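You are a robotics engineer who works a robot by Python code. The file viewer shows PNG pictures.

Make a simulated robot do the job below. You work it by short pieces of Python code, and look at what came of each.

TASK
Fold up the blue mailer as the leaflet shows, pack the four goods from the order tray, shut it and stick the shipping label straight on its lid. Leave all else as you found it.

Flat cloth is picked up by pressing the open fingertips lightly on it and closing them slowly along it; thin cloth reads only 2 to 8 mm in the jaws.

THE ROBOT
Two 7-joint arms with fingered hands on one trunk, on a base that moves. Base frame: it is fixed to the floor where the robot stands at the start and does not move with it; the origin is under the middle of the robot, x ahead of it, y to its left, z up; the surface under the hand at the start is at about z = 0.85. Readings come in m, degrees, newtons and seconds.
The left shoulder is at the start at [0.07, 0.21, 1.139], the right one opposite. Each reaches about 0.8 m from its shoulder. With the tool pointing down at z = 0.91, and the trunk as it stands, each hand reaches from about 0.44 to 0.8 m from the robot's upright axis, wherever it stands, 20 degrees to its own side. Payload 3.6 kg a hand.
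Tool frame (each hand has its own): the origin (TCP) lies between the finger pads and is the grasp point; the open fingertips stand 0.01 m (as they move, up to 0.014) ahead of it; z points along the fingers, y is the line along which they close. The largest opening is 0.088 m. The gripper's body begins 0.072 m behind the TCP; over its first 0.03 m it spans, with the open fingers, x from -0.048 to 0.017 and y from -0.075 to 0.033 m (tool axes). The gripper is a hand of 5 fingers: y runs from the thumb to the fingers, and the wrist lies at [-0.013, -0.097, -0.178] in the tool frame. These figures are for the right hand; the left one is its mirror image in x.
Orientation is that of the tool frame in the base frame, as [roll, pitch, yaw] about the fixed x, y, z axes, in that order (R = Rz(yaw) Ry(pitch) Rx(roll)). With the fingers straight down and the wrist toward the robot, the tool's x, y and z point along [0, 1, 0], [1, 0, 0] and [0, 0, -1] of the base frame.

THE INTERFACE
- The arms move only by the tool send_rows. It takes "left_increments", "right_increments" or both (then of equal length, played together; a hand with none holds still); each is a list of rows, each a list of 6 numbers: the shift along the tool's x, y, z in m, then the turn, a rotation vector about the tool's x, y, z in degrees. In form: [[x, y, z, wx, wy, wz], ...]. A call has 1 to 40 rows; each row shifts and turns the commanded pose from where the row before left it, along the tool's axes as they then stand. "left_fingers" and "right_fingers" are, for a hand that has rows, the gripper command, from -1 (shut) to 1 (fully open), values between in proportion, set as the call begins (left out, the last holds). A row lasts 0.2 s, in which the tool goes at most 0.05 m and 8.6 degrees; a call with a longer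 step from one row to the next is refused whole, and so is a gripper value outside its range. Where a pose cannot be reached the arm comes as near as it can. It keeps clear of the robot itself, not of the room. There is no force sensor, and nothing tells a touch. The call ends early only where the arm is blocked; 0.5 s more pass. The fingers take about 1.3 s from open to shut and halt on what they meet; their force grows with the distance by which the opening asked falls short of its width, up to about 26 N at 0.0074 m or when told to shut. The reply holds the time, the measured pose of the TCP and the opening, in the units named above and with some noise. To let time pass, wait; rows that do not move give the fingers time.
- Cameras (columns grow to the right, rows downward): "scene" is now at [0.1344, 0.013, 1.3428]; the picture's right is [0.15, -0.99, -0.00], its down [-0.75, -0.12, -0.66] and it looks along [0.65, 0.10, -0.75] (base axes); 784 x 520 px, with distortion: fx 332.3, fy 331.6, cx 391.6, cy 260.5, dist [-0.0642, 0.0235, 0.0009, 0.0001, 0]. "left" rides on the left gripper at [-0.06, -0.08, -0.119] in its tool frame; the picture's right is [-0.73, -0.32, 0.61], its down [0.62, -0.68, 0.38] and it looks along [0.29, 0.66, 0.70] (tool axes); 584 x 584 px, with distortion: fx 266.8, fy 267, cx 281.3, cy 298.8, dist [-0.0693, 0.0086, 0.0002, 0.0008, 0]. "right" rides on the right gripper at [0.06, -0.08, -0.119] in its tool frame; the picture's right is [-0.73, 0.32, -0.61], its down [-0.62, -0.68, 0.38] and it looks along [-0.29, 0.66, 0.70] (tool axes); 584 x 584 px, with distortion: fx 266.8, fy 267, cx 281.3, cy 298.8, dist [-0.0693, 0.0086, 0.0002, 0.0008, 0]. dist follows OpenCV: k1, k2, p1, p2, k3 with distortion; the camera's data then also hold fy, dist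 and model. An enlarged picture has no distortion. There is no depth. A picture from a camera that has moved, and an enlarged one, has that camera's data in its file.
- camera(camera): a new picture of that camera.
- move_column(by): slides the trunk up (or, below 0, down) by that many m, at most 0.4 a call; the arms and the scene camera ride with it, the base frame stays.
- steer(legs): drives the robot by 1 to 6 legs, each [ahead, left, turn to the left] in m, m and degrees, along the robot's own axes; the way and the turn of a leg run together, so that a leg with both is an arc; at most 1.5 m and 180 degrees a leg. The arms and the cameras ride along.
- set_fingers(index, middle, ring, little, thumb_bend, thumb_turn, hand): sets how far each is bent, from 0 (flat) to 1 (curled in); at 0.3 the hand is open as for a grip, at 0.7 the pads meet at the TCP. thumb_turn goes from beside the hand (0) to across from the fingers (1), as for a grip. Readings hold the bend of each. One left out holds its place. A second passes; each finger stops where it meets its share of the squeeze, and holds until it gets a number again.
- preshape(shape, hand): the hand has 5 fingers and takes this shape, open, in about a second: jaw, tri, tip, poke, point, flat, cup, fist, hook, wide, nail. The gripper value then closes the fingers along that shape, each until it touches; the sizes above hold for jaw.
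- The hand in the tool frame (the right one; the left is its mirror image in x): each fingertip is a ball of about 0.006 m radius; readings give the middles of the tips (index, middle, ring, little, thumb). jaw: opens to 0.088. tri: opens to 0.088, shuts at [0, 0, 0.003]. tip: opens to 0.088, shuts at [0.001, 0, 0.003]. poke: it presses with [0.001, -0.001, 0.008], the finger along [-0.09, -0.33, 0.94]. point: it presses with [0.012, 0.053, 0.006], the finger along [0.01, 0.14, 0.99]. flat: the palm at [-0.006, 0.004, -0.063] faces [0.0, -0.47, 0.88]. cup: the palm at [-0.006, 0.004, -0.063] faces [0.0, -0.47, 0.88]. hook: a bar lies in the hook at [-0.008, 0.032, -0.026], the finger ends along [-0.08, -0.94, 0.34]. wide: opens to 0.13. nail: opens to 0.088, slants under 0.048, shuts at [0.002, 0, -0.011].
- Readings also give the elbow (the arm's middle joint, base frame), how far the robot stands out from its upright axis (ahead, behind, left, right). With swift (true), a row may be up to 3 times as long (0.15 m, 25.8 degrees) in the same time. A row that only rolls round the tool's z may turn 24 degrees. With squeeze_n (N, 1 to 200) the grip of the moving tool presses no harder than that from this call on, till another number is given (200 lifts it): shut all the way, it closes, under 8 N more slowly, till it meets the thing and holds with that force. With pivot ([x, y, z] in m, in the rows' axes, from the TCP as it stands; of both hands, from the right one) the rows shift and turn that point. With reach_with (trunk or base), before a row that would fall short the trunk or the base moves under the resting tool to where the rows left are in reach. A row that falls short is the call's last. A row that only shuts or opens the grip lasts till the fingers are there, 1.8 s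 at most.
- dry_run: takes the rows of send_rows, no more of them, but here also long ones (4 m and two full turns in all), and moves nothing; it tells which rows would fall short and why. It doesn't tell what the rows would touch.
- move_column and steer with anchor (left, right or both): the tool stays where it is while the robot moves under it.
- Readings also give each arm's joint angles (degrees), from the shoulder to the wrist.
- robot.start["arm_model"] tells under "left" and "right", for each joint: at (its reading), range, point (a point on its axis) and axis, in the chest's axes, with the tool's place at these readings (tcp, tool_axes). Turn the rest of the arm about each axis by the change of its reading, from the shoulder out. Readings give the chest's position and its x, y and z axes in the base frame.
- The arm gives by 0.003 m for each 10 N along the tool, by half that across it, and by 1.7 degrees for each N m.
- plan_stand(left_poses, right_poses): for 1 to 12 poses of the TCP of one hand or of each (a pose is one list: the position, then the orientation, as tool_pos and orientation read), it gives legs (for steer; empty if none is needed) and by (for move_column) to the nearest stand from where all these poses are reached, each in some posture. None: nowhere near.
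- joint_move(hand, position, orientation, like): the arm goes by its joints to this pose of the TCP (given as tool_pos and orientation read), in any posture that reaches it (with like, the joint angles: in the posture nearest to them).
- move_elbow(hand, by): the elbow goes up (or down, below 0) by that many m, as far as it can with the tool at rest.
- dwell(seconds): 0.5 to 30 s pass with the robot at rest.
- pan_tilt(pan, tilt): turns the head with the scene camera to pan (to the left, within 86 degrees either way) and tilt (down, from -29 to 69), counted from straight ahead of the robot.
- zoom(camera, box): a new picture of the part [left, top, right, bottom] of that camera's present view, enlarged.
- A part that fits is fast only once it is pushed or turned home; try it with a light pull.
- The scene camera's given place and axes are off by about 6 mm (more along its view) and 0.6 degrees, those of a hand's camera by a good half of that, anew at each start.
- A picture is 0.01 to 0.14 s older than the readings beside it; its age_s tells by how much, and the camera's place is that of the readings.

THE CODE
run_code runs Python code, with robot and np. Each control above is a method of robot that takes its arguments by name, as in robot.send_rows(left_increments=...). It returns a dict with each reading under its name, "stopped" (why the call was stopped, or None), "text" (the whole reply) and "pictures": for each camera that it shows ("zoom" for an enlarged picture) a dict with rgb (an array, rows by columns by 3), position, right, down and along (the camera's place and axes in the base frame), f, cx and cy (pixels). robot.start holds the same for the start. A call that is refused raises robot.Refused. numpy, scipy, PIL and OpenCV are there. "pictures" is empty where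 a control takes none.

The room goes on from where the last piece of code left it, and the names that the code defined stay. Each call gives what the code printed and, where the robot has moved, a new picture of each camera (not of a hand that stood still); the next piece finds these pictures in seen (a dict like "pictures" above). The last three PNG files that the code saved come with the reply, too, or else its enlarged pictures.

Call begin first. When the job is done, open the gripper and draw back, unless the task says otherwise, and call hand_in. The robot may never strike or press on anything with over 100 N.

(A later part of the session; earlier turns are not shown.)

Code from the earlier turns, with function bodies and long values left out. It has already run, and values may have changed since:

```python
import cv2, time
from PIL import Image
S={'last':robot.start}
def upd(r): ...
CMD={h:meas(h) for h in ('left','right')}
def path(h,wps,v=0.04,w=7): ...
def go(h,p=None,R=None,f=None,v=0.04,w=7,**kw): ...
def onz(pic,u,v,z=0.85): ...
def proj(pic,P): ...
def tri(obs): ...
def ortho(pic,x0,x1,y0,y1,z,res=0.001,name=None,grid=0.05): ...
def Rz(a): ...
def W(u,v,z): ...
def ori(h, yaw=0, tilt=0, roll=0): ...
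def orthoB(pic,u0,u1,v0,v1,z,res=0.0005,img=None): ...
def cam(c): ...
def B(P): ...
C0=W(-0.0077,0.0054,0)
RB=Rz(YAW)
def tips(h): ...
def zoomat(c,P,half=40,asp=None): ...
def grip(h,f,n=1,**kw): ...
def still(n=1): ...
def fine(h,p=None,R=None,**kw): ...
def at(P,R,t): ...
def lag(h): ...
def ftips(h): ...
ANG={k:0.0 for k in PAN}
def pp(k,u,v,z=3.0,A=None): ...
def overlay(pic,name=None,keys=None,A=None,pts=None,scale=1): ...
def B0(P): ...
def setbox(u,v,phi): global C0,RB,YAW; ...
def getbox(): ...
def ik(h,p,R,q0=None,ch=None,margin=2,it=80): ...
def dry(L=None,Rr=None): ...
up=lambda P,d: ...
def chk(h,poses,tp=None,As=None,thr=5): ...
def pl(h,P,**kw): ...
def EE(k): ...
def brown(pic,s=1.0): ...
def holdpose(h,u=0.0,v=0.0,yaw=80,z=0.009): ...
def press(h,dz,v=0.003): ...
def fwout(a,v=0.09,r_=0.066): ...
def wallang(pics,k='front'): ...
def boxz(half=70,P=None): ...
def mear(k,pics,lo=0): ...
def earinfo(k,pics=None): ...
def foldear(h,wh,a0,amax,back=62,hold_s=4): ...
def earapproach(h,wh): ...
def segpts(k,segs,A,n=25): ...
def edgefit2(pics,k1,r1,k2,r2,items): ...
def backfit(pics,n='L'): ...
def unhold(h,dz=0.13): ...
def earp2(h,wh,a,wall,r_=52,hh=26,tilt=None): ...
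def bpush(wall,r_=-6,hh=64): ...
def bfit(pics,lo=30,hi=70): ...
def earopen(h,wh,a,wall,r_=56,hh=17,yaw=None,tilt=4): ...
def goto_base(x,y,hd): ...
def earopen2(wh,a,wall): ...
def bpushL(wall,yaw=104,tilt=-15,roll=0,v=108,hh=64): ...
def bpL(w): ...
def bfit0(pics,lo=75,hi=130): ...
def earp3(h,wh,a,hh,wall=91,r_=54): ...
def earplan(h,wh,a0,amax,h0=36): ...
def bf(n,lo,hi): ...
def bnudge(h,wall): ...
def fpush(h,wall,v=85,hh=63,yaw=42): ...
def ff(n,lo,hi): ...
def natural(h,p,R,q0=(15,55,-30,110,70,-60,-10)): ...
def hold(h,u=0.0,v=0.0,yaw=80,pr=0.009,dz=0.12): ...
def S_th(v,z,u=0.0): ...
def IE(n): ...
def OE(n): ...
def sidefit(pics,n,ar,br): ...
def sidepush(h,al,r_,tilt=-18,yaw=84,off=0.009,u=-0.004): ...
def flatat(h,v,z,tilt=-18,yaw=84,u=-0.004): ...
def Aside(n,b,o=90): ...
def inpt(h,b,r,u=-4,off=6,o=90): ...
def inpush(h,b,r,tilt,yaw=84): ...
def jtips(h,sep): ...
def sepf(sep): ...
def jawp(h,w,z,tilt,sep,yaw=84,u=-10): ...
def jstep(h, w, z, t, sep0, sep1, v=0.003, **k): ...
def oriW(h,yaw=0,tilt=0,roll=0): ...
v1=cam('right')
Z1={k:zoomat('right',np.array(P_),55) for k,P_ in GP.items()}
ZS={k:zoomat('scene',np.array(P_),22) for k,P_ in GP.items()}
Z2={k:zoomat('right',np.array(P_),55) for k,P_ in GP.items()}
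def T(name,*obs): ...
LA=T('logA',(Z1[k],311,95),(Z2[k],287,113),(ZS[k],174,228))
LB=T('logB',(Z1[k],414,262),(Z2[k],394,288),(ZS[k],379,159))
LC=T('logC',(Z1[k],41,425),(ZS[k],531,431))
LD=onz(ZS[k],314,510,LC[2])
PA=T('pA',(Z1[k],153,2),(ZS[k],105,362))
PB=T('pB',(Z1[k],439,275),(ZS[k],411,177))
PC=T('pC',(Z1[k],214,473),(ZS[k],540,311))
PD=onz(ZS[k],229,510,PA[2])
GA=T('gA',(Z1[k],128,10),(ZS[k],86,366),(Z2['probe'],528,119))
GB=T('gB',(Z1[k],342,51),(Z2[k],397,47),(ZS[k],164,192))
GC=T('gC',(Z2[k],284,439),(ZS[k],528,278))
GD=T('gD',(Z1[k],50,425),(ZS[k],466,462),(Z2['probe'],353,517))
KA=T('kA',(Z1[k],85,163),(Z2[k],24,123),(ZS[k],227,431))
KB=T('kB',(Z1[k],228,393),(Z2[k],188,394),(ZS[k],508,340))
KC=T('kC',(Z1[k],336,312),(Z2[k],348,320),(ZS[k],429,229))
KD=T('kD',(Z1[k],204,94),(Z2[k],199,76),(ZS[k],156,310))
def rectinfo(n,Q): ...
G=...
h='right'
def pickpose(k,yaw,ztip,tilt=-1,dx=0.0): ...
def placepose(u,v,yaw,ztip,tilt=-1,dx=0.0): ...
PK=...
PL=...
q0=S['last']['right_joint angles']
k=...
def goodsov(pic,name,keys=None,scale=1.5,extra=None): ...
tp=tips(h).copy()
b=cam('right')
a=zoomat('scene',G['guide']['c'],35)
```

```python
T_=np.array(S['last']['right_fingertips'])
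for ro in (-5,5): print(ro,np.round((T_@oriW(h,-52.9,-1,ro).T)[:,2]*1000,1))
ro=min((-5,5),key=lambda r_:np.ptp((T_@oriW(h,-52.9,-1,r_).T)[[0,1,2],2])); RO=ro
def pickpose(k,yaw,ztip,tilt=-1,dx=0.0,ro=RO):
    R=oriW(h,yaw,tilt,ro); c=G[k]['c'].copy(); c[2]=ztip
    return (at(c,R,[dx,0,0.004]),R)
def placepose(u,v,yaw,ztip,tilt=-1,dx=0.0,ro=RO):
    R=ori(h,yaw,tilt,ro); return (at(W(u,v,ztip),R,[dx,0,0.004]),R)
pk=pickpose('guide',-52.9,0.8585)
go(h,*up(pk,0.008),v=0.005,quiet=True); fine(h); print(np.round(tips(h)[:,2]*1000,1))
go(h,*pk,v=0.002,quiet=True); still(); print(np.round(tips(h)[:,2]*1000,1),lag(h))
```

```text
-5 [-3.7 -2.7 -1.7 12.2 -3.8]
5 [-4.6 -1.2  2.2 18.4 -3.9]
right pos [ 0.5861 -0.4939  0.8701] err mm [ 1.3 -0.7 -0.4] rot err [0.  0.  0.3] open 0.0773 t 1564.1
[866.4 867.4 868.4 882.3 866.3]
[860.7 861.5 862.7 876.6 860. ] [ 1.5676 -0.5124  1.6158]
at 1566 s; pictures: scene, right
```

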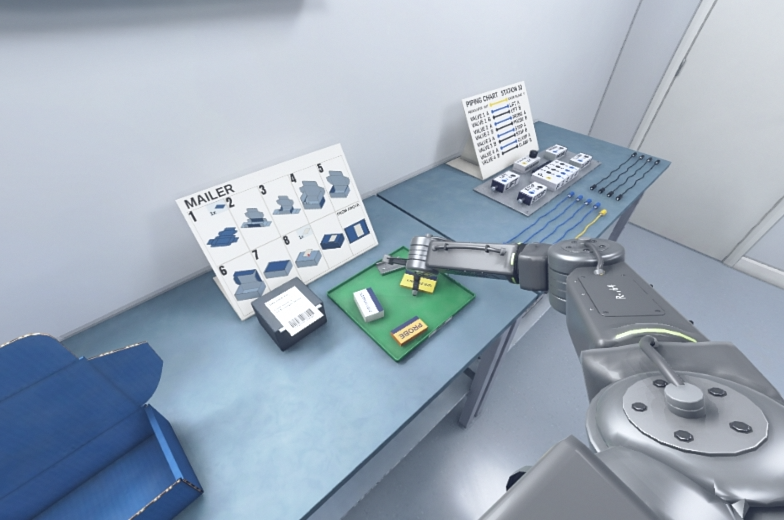

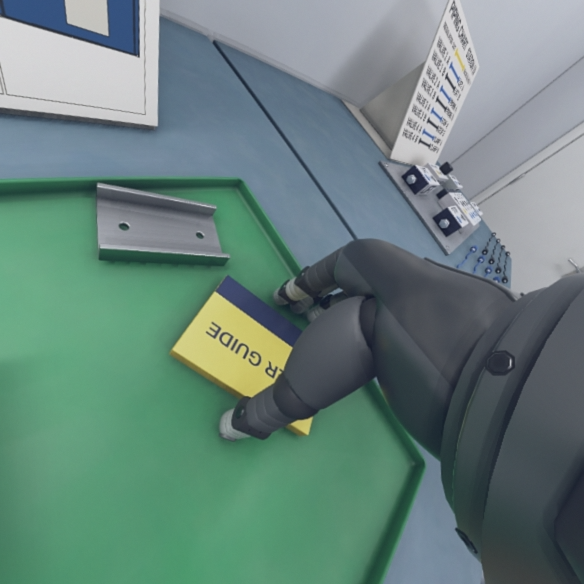

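```python
go(h,*up(CMD[h],-0.0015),v=0.002,quiet=True); still(); print(np.round(tips(h)[:,2]*1000,1),lag(h))
for s_ in (78,70): grip(h,sepf(s_),n=2,squeeze_n=10)
print(np.round(tips(h)[:,2]*1000,1),lag(h))
r=grip(h,sepf(55),n=3,squeeze_n=10); r=still(); print(r['right_opening'],np.round(tips(h)[:,2]*1000,1),lag(h))
go(h,*up(CMD[h],0.02),v=0.004,quiet=True); r=still(); print(r['right_opening'],np.round(tips(h)[:,2]*1000,1),lag(h))
a=zoomat('scene',G['guide']['c'],30); Image.fromarray(a['rgb']).save('a.png')
```

```text
[861.  861.8 863.  876.9 859.8] [ 1.9059 -0.8806  3.2158]
[861.1 860.  862.3 874.3 860.3] [ 0.9961 -0.3043  2.5158]
0.0529 [860.3 860.2 862.5 871.2 860.2] [ 1.1127 -0.2243  2.5158]
0.0532 [876.8 876.6 878.9 887.8 876.5] [ 0.2944  0.8436 -0.9842]
at 1572 s; pictures: scene, right, a.png
```

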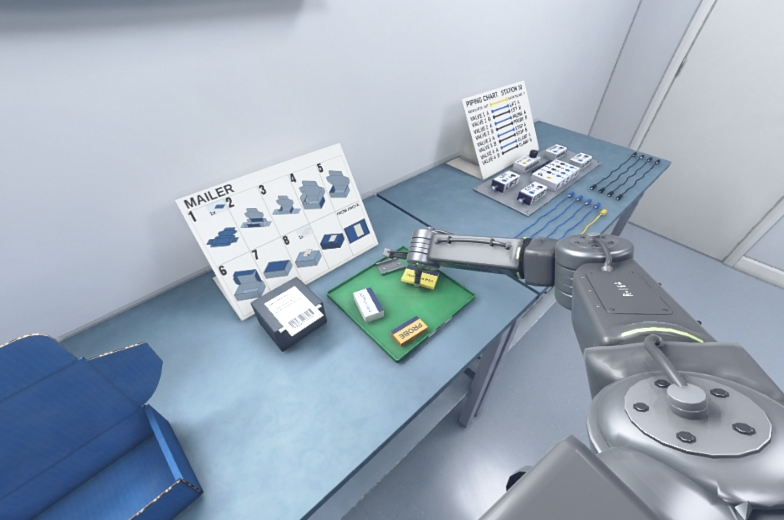

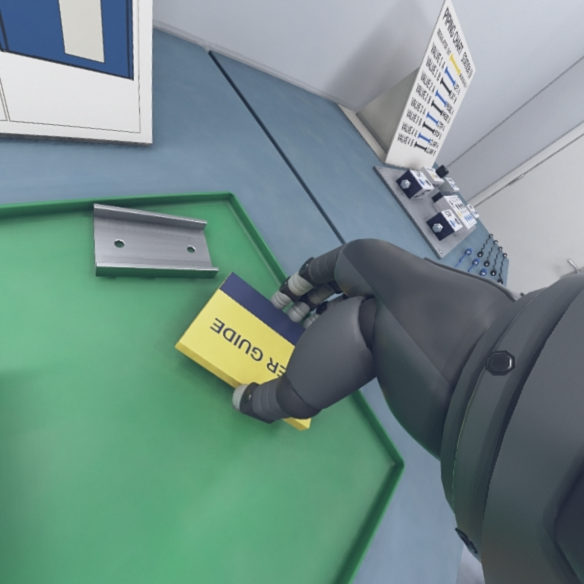

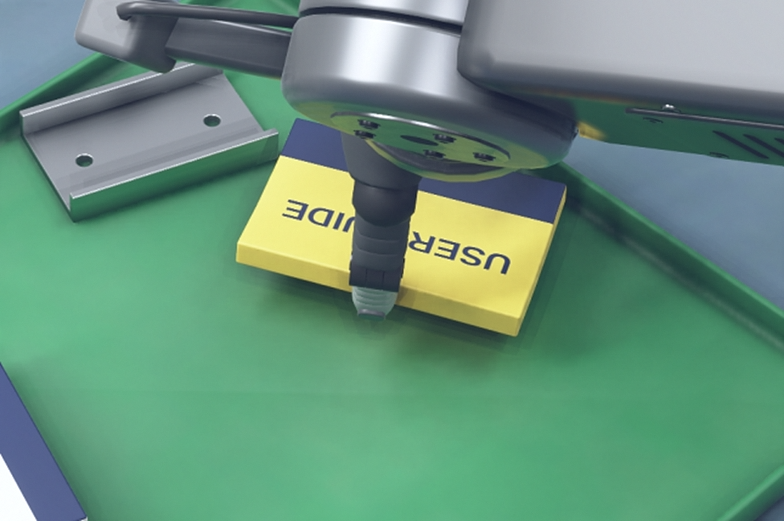

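```python
CARRY=lambda yaw=0: (np.array([0.45,-0.12,1.00]),ori(h,yaw,-1,RO))
P=path(h,[(*up(CMD[h],0.04),0.01),(*up(CMD[h],0.12),0.02),(*CARRY(),0.025)],w=4); t=dry(Rr=P[::2]); assert 'every row' in t
pl(h,P)
goto_base(0.0,0.21,0); upd(robot.pan_tilt(pan=0,tilt=55)); r=still(); print(r['right_opening'],r['left_elbow'])
pp_=placepose(0.004,0.014,0,0.0095)
P=path(h,[(*up(pp_,0.14),0.02),(*up(pp_,0.025),0.015)]); print(chk(h,P)); t=dry(Rr=P+[pp_])
a=boxz(90); overlay(a,'a.png')
```

```text
every row is in reach
right fingertips at the last pose, as now bent (base frame): [[0.492, -0.134, 0.996], [0.493, -0.148, 0.996], [0.495, -0.162, 0.998], [0.496, -0.176, 1.007], [0.427, -0.147, 0.996]]
right pos [ 0.4486 -0.1223  1.0003] err mm [-1.4 -2.3  0.3] rot err [-0.1  0.1  0.1] open 0.0521 t 1577.5
None [0.0008, 0.2092, -0.1] tips [-0.0963  0.5138  0.2   ] [-0.0668 -0.047   0.1477]
0.0527 [-0.0233, 0.7132, 1.2893]
{}
every row is in reach
right fingertips at the last pose, as now bent (base frame): [[0.495, 0.246, 0.861], [0.497, 0.232, 0.86], [0.499, 0.219, 0.862], [0.503, 0.204, 0.871], [0.432, 0.229, 0.86]]
at 1582 s; pictures: scene, right, left, a.png
```

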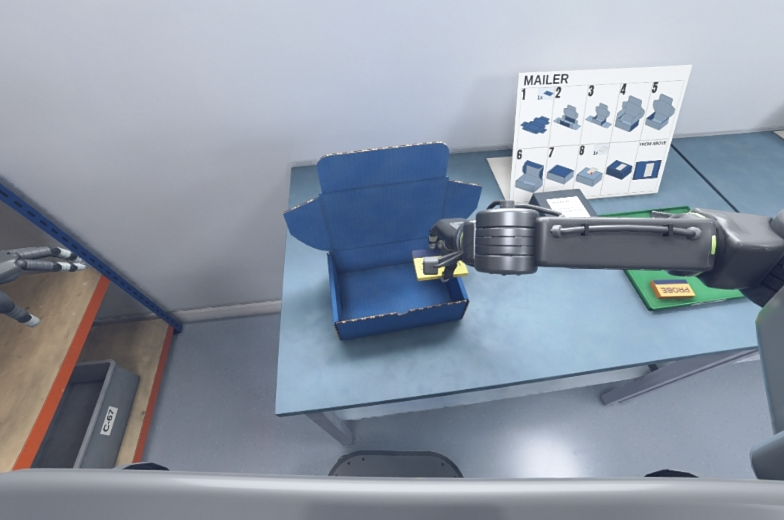

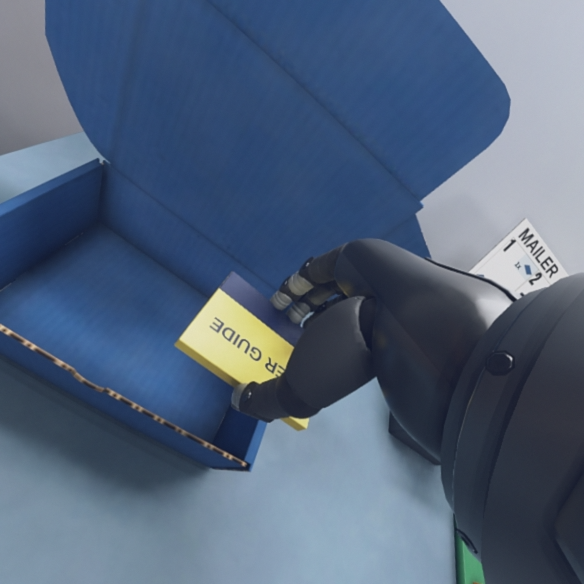

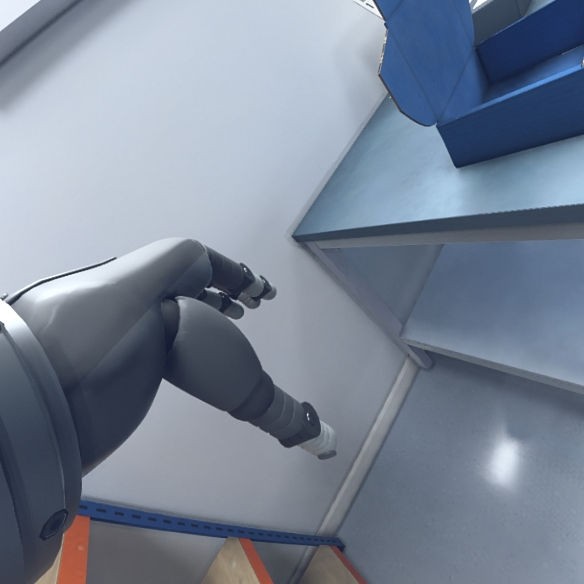

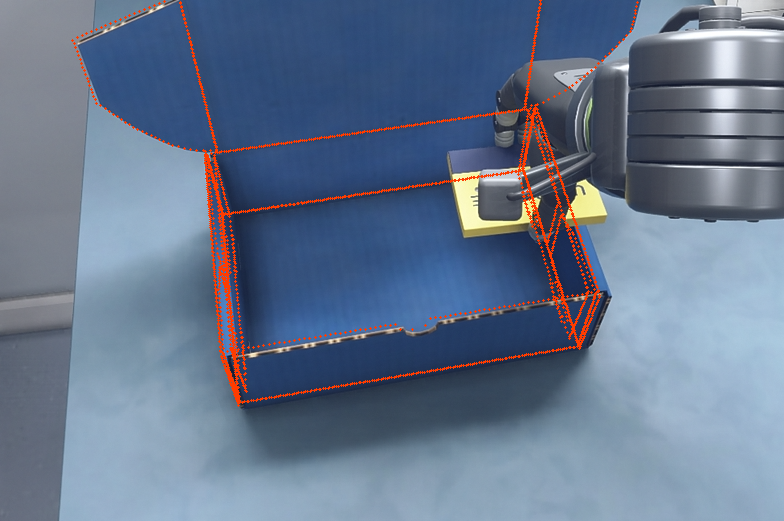

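```python
pl(h,P); fine(h)
P=path(h,[(*up(pp_,0.006),0.006),(*pp_,0.002)]); pl(h,P,quiet=True); still(); print(ftips(h),lag(h))
grip(h,sepf(76),n=3); grip(h,sepf(82),n=2); still()
go(h,*up(CMD[h],0.03),v=0.008,quiet=True); go(h,*up(CMD[h],0.11),v=0.025,quiet=True)
go(h,np.array([0.45,0.10,1.01]),ori(h,0,-1,RO),v=0.03); still()
b=cam('right'); Image.fromarray(orthoB(b,-0.09,0.09,-0.13,0.13,0.010,0.0004)).save('b.png')
a=boxz(80); Image.fromarray(a['rgb']).save('a.png')
```

```text
right pos [0.4625 0.2344 0.8888] err mm [1.1 2.5 0.3] rot err [-0.1 -0.  -0.1] open 0.0522 t 1584.8
right pos [0.4607 0.232  0.8876] err mm [-0.7  0.1 -0.9] rot err [ 0.   0.  -0.1] open 0.0522 t 1586.6
[[ 37.4  19.3  12.7]
 [ 36.3   4.6  11. ]
 [ 36.3  -8.2  14. ]
 [ 37.2 -22.9  22.6]
 [-28.4  14.4  11.6]] [-1.2913  0.3387  1.2158]
right pos [0.4491 0.1008 1.0107] err mm [-0.9  0.8  0.7] rot err [ 0.   0.  -0.1] open 0.0707 t 1596.6
at 1597 s; pictures: scene, right, b.png, a.png
```

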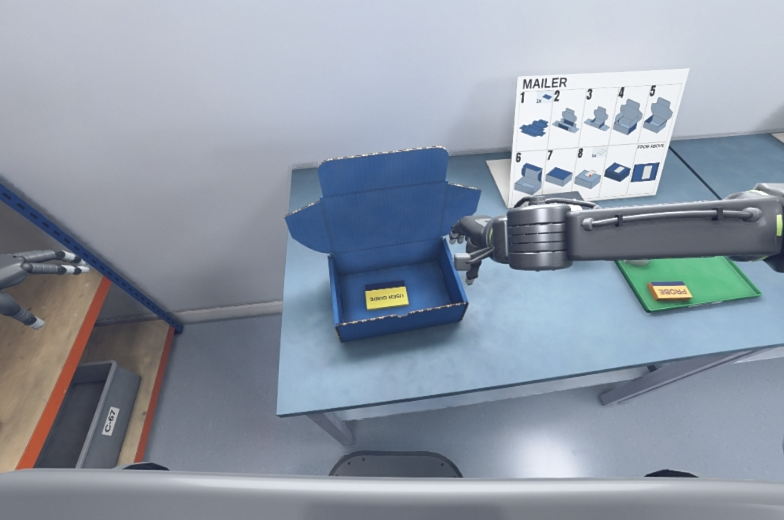

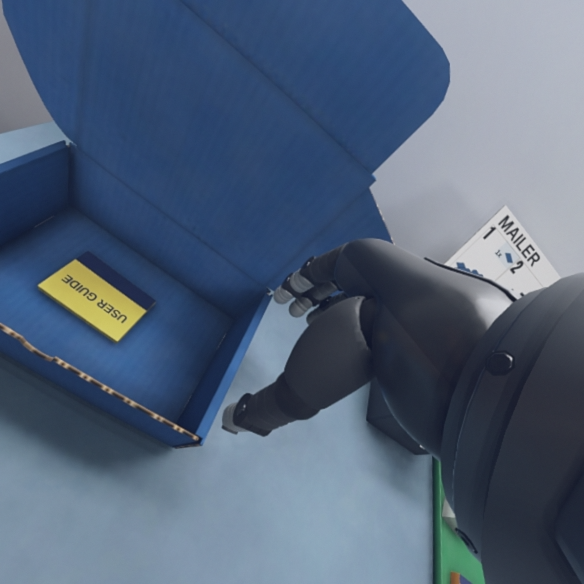

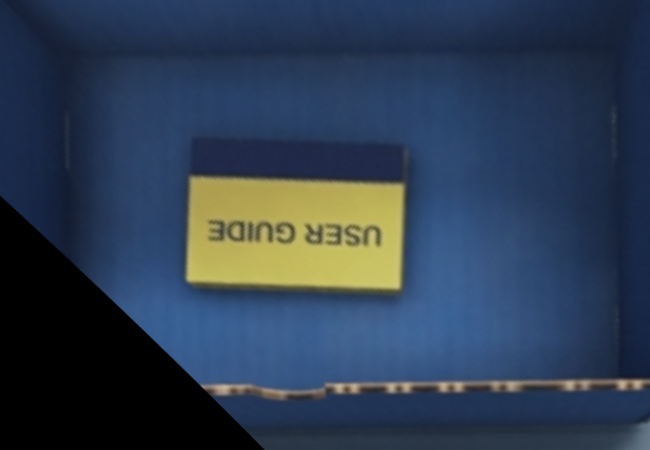

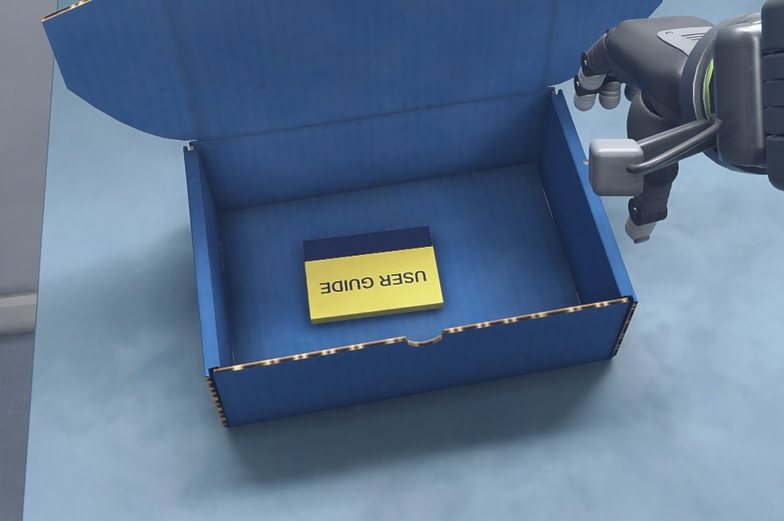

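```python
def frontedges(fa):
    A=dict(ANG); A['front']=fa
    Q=[pp('front',-153.5,v,1.4,A) for v in list(np.linspace(-116,-13,25))+list(np.linspace(13,116,25))]
    Q+=[pp('front',-153.5+10.5*np.cos(t),10.8*np.sin(t),1.4,A) for t in np.linspace(-1.2,1.2,9)]*2
    for n,s in (('L',1),('R',-1)): Q+=[pp('out'+n,-78,s*w,1.4,A) for w in np.linspace(122,196,16)]
    return B(np.array(Q))
from scipy.optimize import minimize
def boxfit(pics,sig=(4,1.5),apply=True,rng=6,fitfa=True):
    def score(x,bs):
        Qb=frontedges(x[3]); Q=C0+(Qb@Rz(x[2]).T+[x[0]/1000,x[1]/1000,0])@RB.T; sc=0
        for p,b_ in zip(pics,bs):
            uv=proj(p,Q).astype(np.float32); sc+=cv2.remap(b_,uv[:,0:1],uv[:,1:2],cv2.INTER_LINEAR).mean()
        return -sc
    x=np.array([0,0,0,ANG['front']],float)
    for sg in sig:
        bs=[brown(p,sg) for p in pics]
        f=(lambda y:score(y,bs)+0.05*(y[3]-90)**2) if fitfa else (lambda y:score([y[0],y[1],y[2],ANG['front']],bs)+(y[3]-ANG['front'])**2)
        r=minimize(f,x,method='Nelder-Mead',options=dict(initial_simplex=np.vstack([x,x+np.diag([rng/2,rng/2,1,1.5])]),xatol=0.05,fatol=0.01,maxiter=400)); x=r.x; rng=max(rng/2,1.5)
    print('du,dv,dphi,front',np.round(x,2),'score',round(-r.fun,1))
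    if apply:
        u0,v0,ph=getbox(); d=Rz(ph)@[x[0]/1000,x[1]/1000,0]; setbox(u0+d[0],v0+d[1],ph+x[2]); ANG['front']=float(x[3]); print(getbox())
    return x
b2=zoomat('right',W(-0.075,-0.04,0.05),150)
boxfit([a],apply=False); boxfit([b2],apply=False); boxfit([a,b2,b],apply=False)
```

```text
du,dv,dphi,front [-3.4  -3.3   0.76 92.31] score 30.7
du,dv,dphi,front [ 2.38 -4.6   0.99 88.52] score 26.3
du,dv,dphi,front [ 1.65 -2.39  0.98 88.79] score 68.8
at 1597 s; pictures: 1449_zoom.png
```

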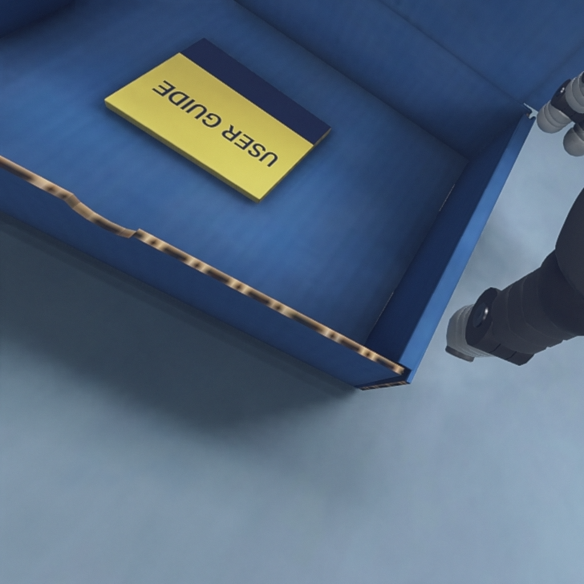

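```python
ANG['front']=90.5; boxfit([a,b2],fitfa=False)
goto_base(0.0,-0.10,0); upd(robot.pan_tilt(pan=-30,tilt=45))
pk=pickpose('probe',91.6,0.8625,dx=-0.003)
P=path(h,[(*up(pk,0.13),0.03),(*up(pk,0.028),0.02)]); print(chk(h,P)); t=dry(Rr=P+[pk]); assert 'every row' in t
pl(h,P,rf=1); fine(h)
print(np.round(tips(h)*1000,1),S['last']['right_joint angles'])
tp=tips(h).copy(); tp[:,2]=0.8625
b=cam('right'); goodsov(b,'b.png',extra=tp)
a=zoomat('scene',G['probe']['c'],35); goodsov(a,'a.png',scale=1,extra=tp)
```

```text
du,dv,dphi,front [-0.67 -2.7   0.97 90.48] score 50.0
(np.float64(-0.0782), np.float64(0.0226), np.float64(6.22))
None [0.0011, -0.0974, 0.2] tips [-0.1258  0.2162  0.1971] [-0.0875 -0.3816  0.1581]
{}
every row is in reach
right fingertips at the last pose, as now bent (base frame): [[0.464, -0.34, 0.864], [0.478, -0.34, 0.862], [0.492, -0.339, 0.864], [0.506, -0.338, 0.876], [0.471, -0.422, 0.861]]
right pos [ 0.4715 -0.3821  0.8939] err mm [ 1.2 -3.4 -0.8] rot err [ 0.3  0.3 -0.2] open 0.0825 t 1604.9
right pos [ 0.4702 -0.3775  0.8951] err mm [-0.1  1.2  0.4] rot err [-0.1 -0.2  0.3] open 0.0825 t 1607.1
[[ 464.2 -327.7  894.4]
 [ 477.6 -327.   892.5]
 [ 491.4 -327.   893.5]
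 [ 505.9 -328.5  909. ]
 [ 471.5 -427.4  893.4]] [77.6, 56.1, -110.2, 77.6, 134.8, -57.0, -92.3]
at 1607 s; pictures: scene, right, left, b.png, a.png
```

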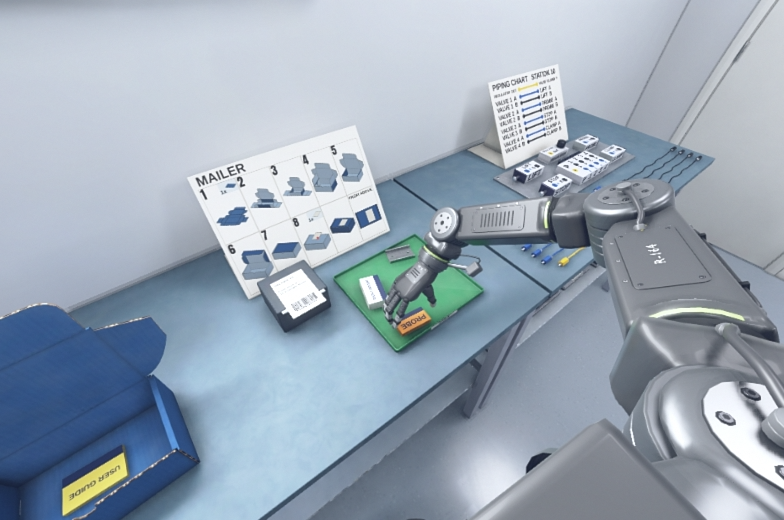

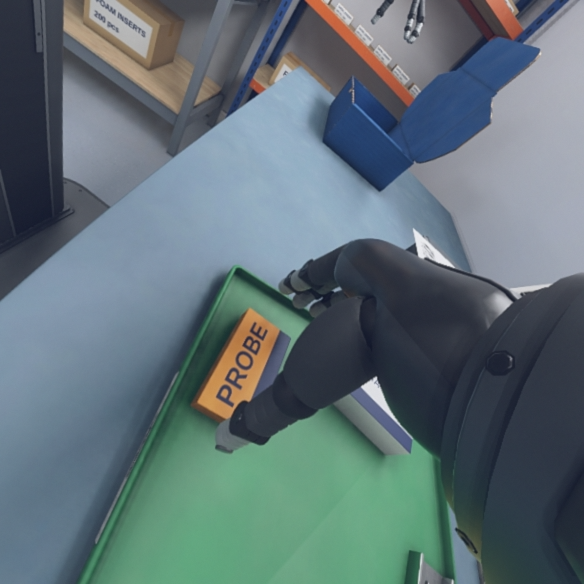

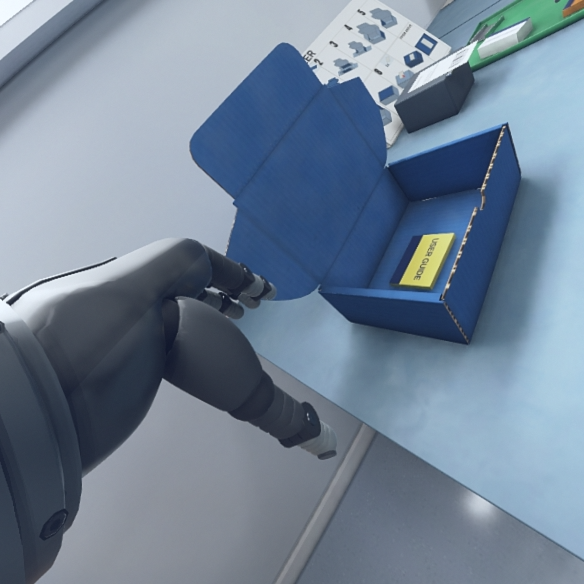

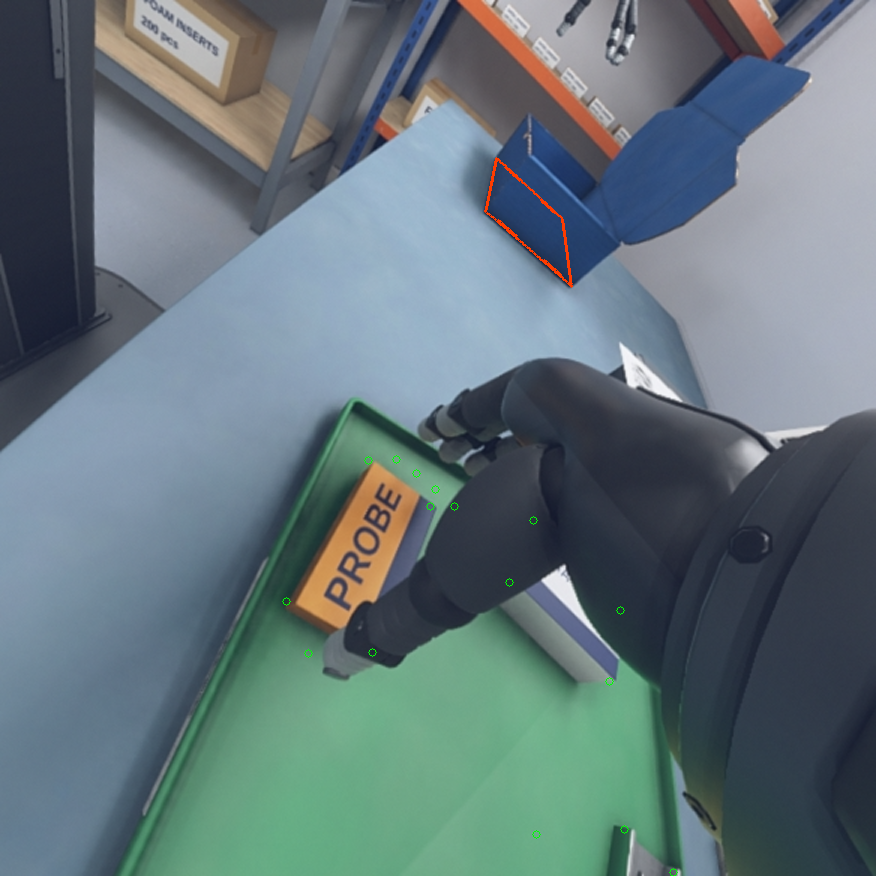

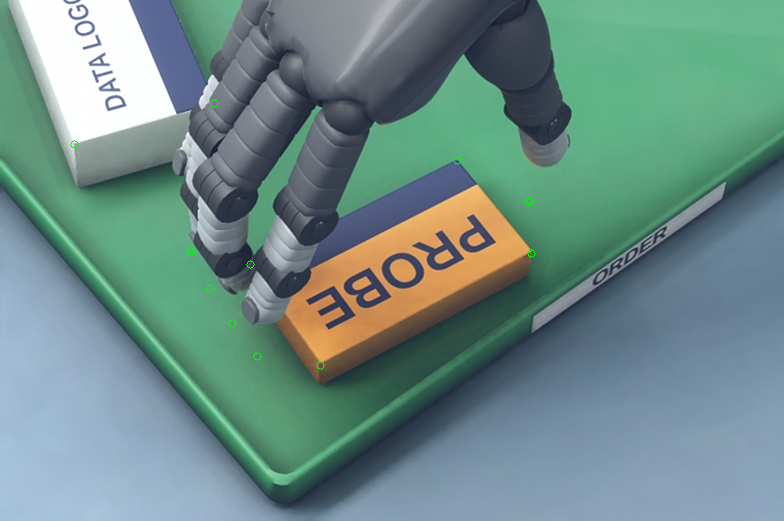

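```python
pk=pickpose('probe',91.6,0.8615,dx=-0.004)
go(h,*up(pk,0.008),v=0.006,quiet=True); go(h,*pk,v=0.002,quiet=True); still(); print(np.round(tips(h)*1000,1),lag(h))
for s_ in (92,86): grip(h,sepf(s_),n=2,squeeze_n=10)
r=grip(h,sepf(72),n=3,squeeze_n=10); r=still(); print(r['right_opening'],np.round(tips(h)*1000,1),lag(h))
go(h,*up(CMD[h],0.025),v=0.004,quiet=True); r=still(); print(r['right_opening'],np.round(tips(h)[:,2]*1000,1),lag(h))
a=zoomat('scene',G['probe']['c'],35); Image.fromarray(a['rgb']).save('a.png')
```

```text
[[ 463.  -329.5  865.5]
 [ 476.3 -328.9  863.5]
 [ 490.2 -329.   864.5]
 [ 504.7 -330.4  880. ]
 [ 470.1 -429.3  864.6]] [-0.5413 -0.5616  0.3673]
0.0724 [[ 462.6 -337.1  864.2]
 [ 476.1 -336.8  863.2]
 [ 490.3 -336.9  864.6]
 [ 504.8 -340.3  874.8]
 [ 470.3 -420.1  862.4]] [-0.5413 -0.5616  0.2673]
0.0724 [887.7 886.7 888.1 898.3 885.9] [-1.0094  0.1461 -1.2327]
at 1616 s; pictures: scene, right, a.png
```

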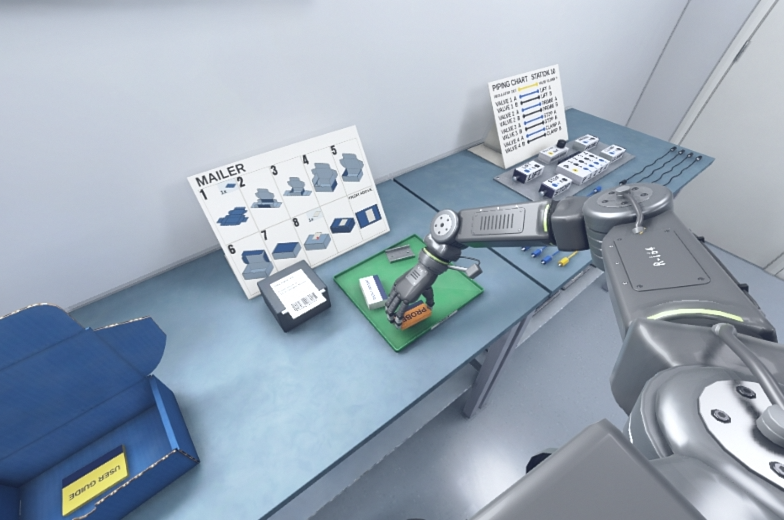

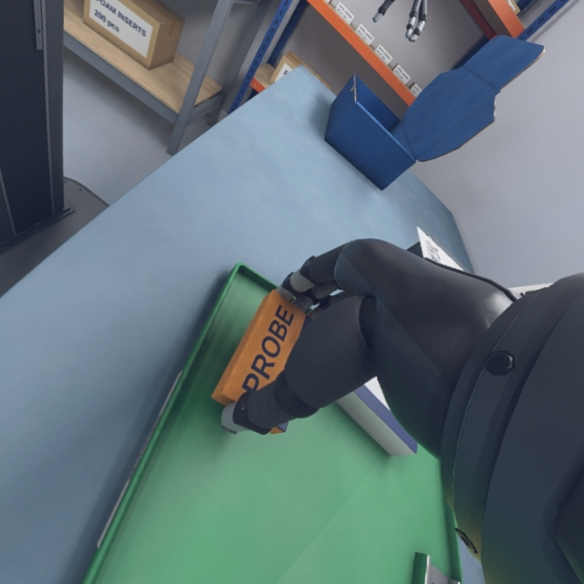

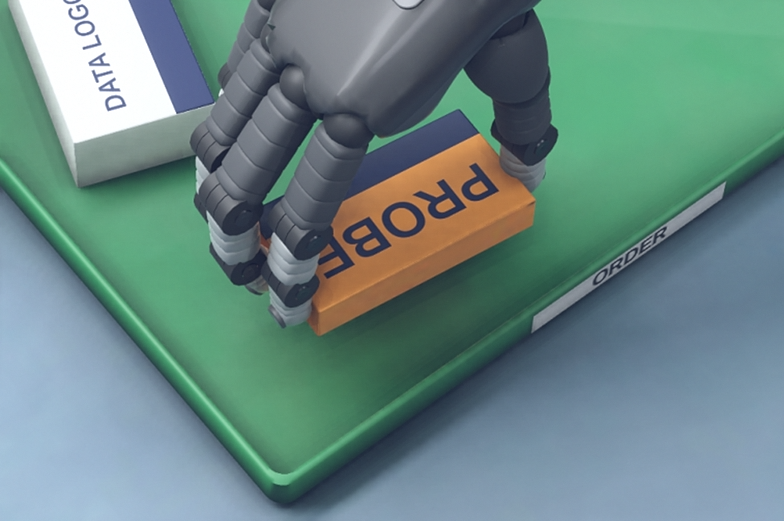

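```python
P=path(h,[(*up(CMD[h],0.04),0.01),(*up(CMD[h],0.12),0.02),(np.array([0.45,-0.17,1.00]),ori(h,0,-1,RO),0.025)],w=4); t=dry(Rr=P[::2]); assert 'every row' in t
pl(h,P)
goto_base(0.0,0.24,0); upd(robot.pan_tilt(pan=0,tilt=55)); r=still(); print(r['right_opening'],r['left_elbow'])
pp_=placepose(0.002,0.0815,0,0.011,dx=-0.004)
P=path(h,[(*up(pp_,0.14),0.02),(*up(pp_,0.022),0.015)]); w=chk(h,P); print(w); t=dry(Rr=P+[pp_]); assert 'every row' in t and not w
pl(h,P); fine(h)
b=cam('right'); overlay(b,'b.png',scale=1.5)
```

```text
every row is in reach
right fingertips at the last pose, as now bent (base frame): [[0.489, -0.155, 0.998], [0.491, -0.169, 0.997], [0.494, -0.183, 0.999], [0.493, -0.197, 1.009], [0.408, -0.177, 0.996]]
right pos [ 0.4487 -0.1691  1.0008] err mm [-1.3  0.9  0.8] rot err [-0.2 -0.2  0.3] open 0.0719 t 1622.9
None [-0.0016, 0.2356, -0.1] tips [-0.0936  0.5482  0.1977] [-0.056  -0.0148  0.1486]
0.0718 [-0.027, 0.7385, 1.2772]
{}
every row is in reach
right fingertips at the last pose, as now bent (base frame): [[0.484, 0.311, 0.864], [0.488, 0.297, 0.862], [0.49, 0.284, 0.864], [0.489, 0.269, 0.874], [0.404, 0.289, 0.862]]
right pos [0.4454 0.298  0.8872] err mm [ 0.6 -0.8 -0.1] rot err [ 0.2 -0.1  0.3] open 0.0716 t 1631.1
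right pos [0.443  0.2984 0.8885] err mm [-1.8 -0.4  1.2] rot err [-0.3 -0.1 -0.2] open 0.0716 t 1633.0
at 1633 s; pictures: scene, right, left, b.png
```

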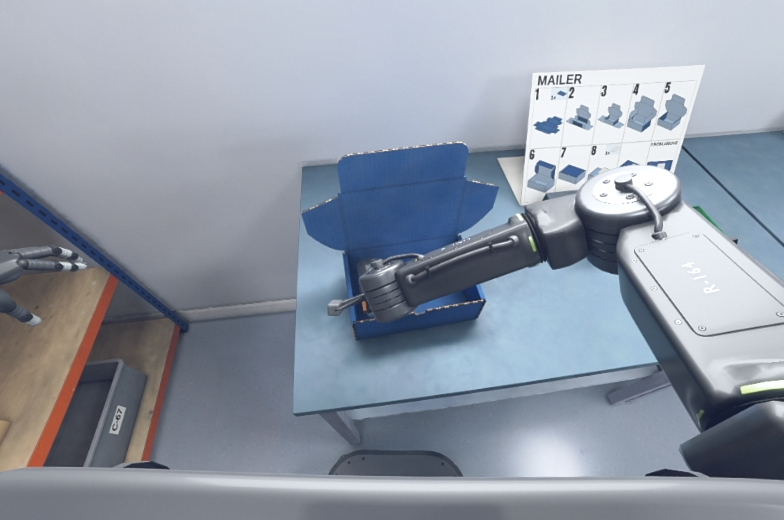

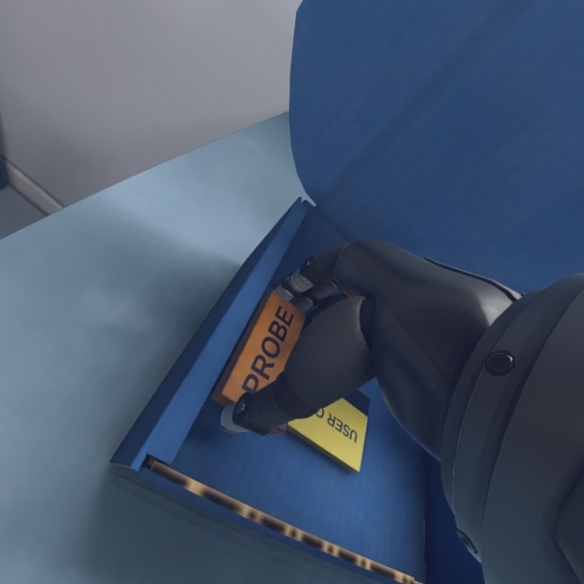

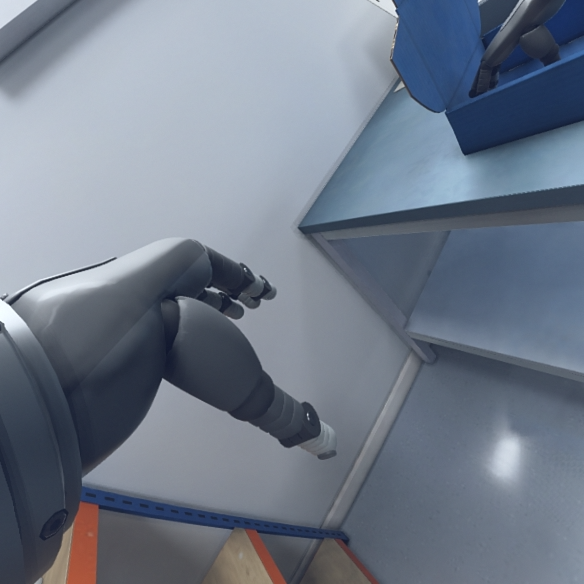

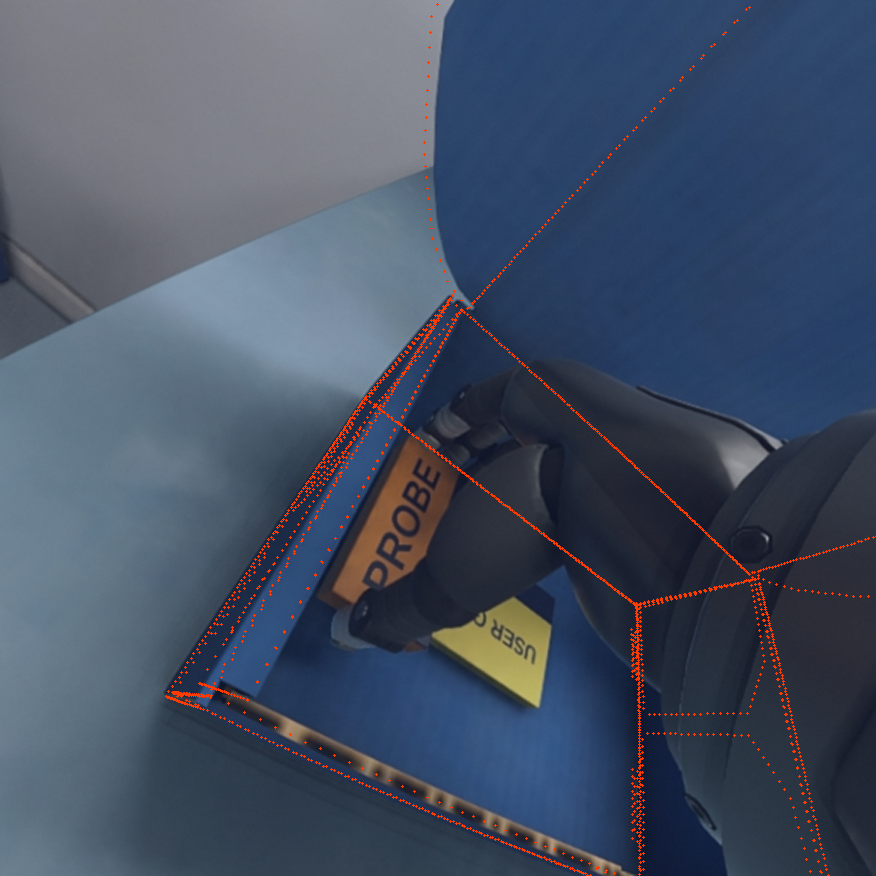

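```python
P=path(h,[(*up(pp_,0.006),0.005),(*up(pp_,-0.0005),0.002)]); pl(h,P,quiet=True); still(); print(ftips(h),lag(h))
grip(h,sepf(91),n=3); grip(h,sepf(97),n=2); still()
go(h,*up(CMD[h],0.03),v=0.008,quiet=True); go(h,*up(CMD[h],0.11),v=0.025,quiet=True)
go(h,np.array([0.45,0.13,1.01]),ori(h,0,-1,RO),v=0.03); still()
b=cam('right'); Image.fromarray(orthoB(b,-0.09,0.09,-0.13,0.13,0.013,0.0004)).save('b.png')
a=boxz(80); Image.fromarray(a['rgb']).save('a.png')
```

```text
[[ 43.7  90.4  14.5]
 [ 44.2  75.6  13.1]
 [ 44.4  62.6  15.2]
 [ 39.9  48.   25.6]
 [-40.1  85.5  12.6]] [0.2911 0.0281 1.8673]
right pos [0.4483 0.1288 1.0118] err mm [-1.7 -1.2  1.8] rot err [-0.3  0.  -0.2] open 0.0821 t 1643.7
at 1644 s; pictures: scene, right, b.png, a.png
```

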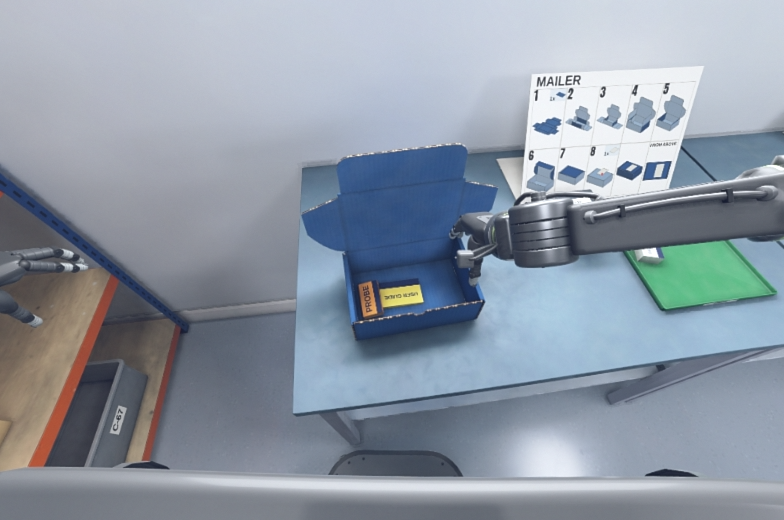

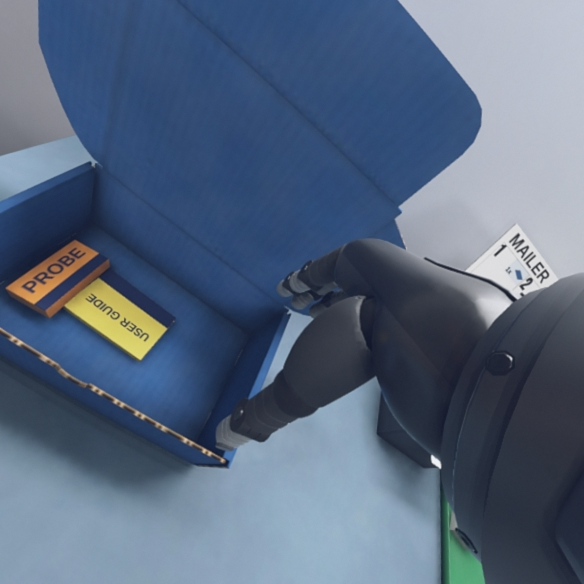

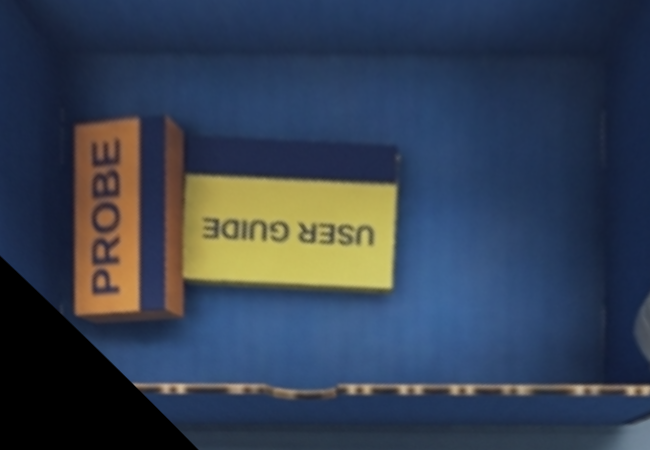

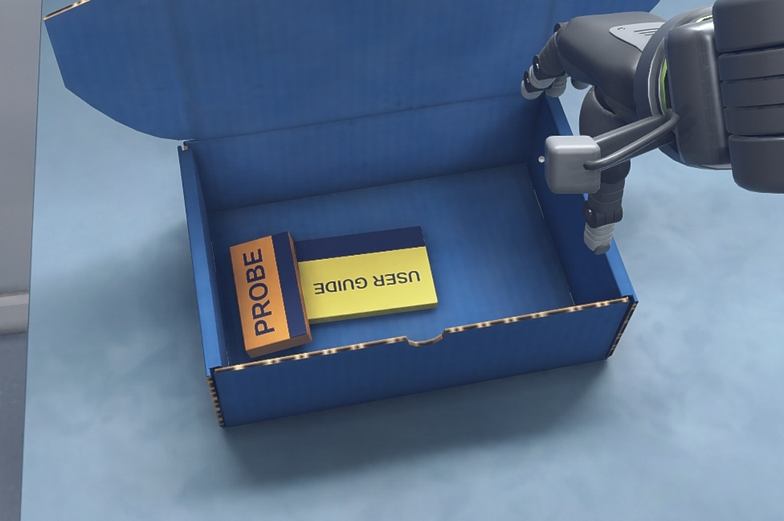

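```python
za=zoomat('scene',W(0,0.07,0.015),28); zb=zoomat('right',W(0,0.07,0.015),62)
Image.fromarray(za['rgb']).save('a.png'); Image.fromarray(zb['rgb']).save('b.png')
```

```text
at 1644 s; pictures: a.png, b.png
```

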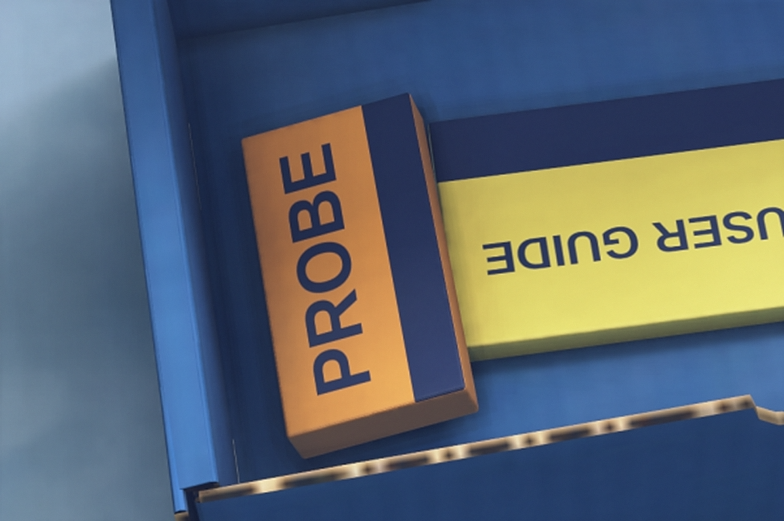

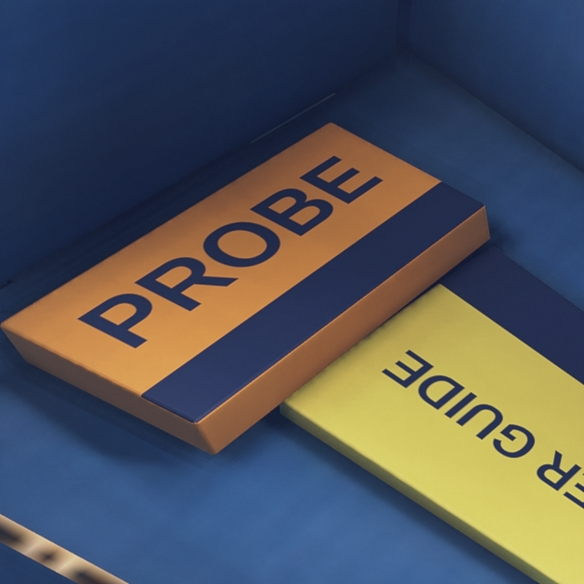

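```python
def TB(n,*obs):
    p,e=tri(list(obs)); print(n,np.round(B(p)*1000,1),e); return B(p)
TB('BL',(za,241,140),(zb,331,123)); TB('BR',(za,410,92),(zb,486,207)); TB('FR',(za,465,388),(zb,197,422)); TB('FL',(za,288,436),(zb,1,325)); TB('FRb',(za,479,411),(zb,215,455)); TB('guideFL',(za,468,347),(zb,283,403))
R=ori(h,0,-1,RO); grip(h,-1,squeeze_n=10); r=still(); T_=np.array(r['right_fingertips']); print(T_)
def nud(v,z): return (at(W(0.002,v,z),R,T_[0]),R)
P=path(h,[(*nud(0.038,0.14),0.03),(*nud(0.038,0.035),0.02),(*nud(0.040,0.0215),0.005)]); w=chk(h,P); print(w); pl(h,P); fine(h); print(ftips(h))
```

```text
BL [38.6 99.  13.1] [0.7, 0.7]
BR [38.8 59.6 21. ] [0.5, 0.5]
FR [-35.9  60.3  20.7] [0.6, 0.6]
FL [-36.4  98.9  13.4] [0.5, 0.5]
FRb [-36.2  57.6   8.7] [0.5, 0.5]
guideFL [-20.7  57.2   8.9] [0.5, 0.5]
[[ 0.0051  0.0042  0.0044]
 [-0.0086  0.0011  0.0025]
 [-0.0237  0.0032 -0.0002]
 [-0.0351  0.0042 -0.0099]
 [-0.0005 -0.0013  0.0005]]
{}
right pos [0.4505 0.2472 0.8771] err mm [-0.3 -1.2  1.7] rot err [-0.4  0.  -0.4] open 0.0 t 1651.5
right pos [0.4497 0.2491 0.8764] err mm [-1.1  0.7  1. ] rot err [ 0.1  0.1 -0.2] open 0.0 t 1653.3
[[ 1.1 40.9 22.5]
 [-2.1 27.1 23.2]
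 [-0.1 11.8 24.5]
 [ 0.8 -0.4 33.2]
 [-4.5 35.  25.8]]
at 1653 s; pictures: scene, right
```

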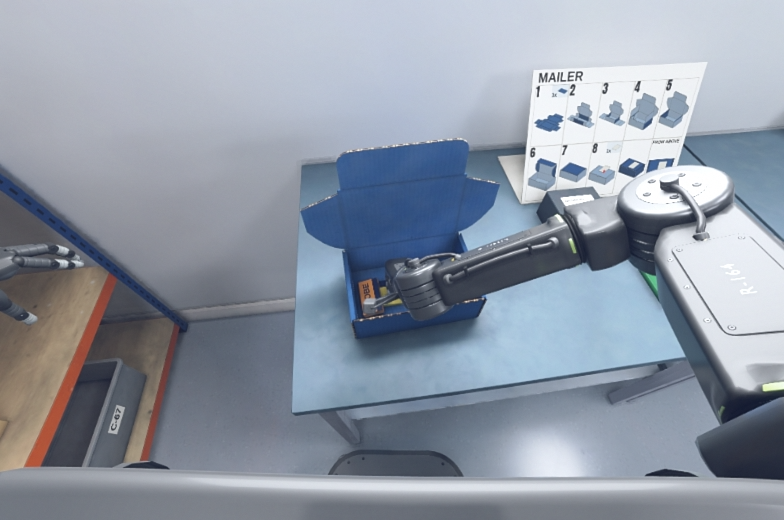

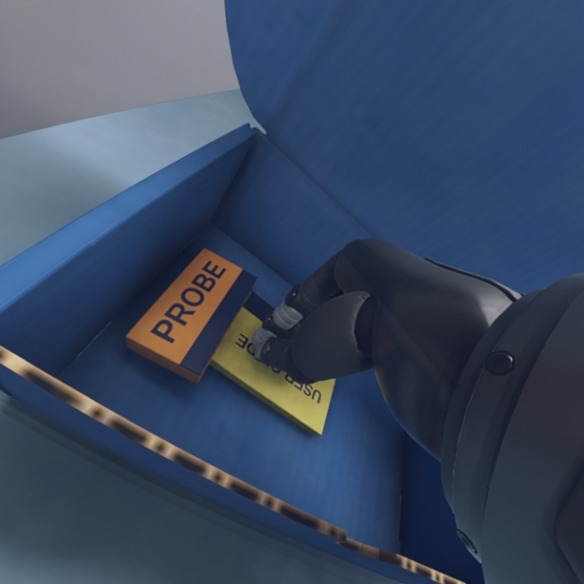

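```python
go(h,*nud(0.047,0.0185),v=0.003,quiet=True); go(h,*nud(0.0565,0.0185),v=0.002,quiet=True); still(); print(ftips(h)[0])
go(h,*nud(0.045,0.021),v=0.004,quiet=True); still()
zb=zoomat('right',W(0,0.07,0.015),110); Image.fromarray(zb['rgb']).save('b.png')
```

```text
[ 1.6 57.3 18.2]
at 1658 s; pictures: scene, right, b.png
```

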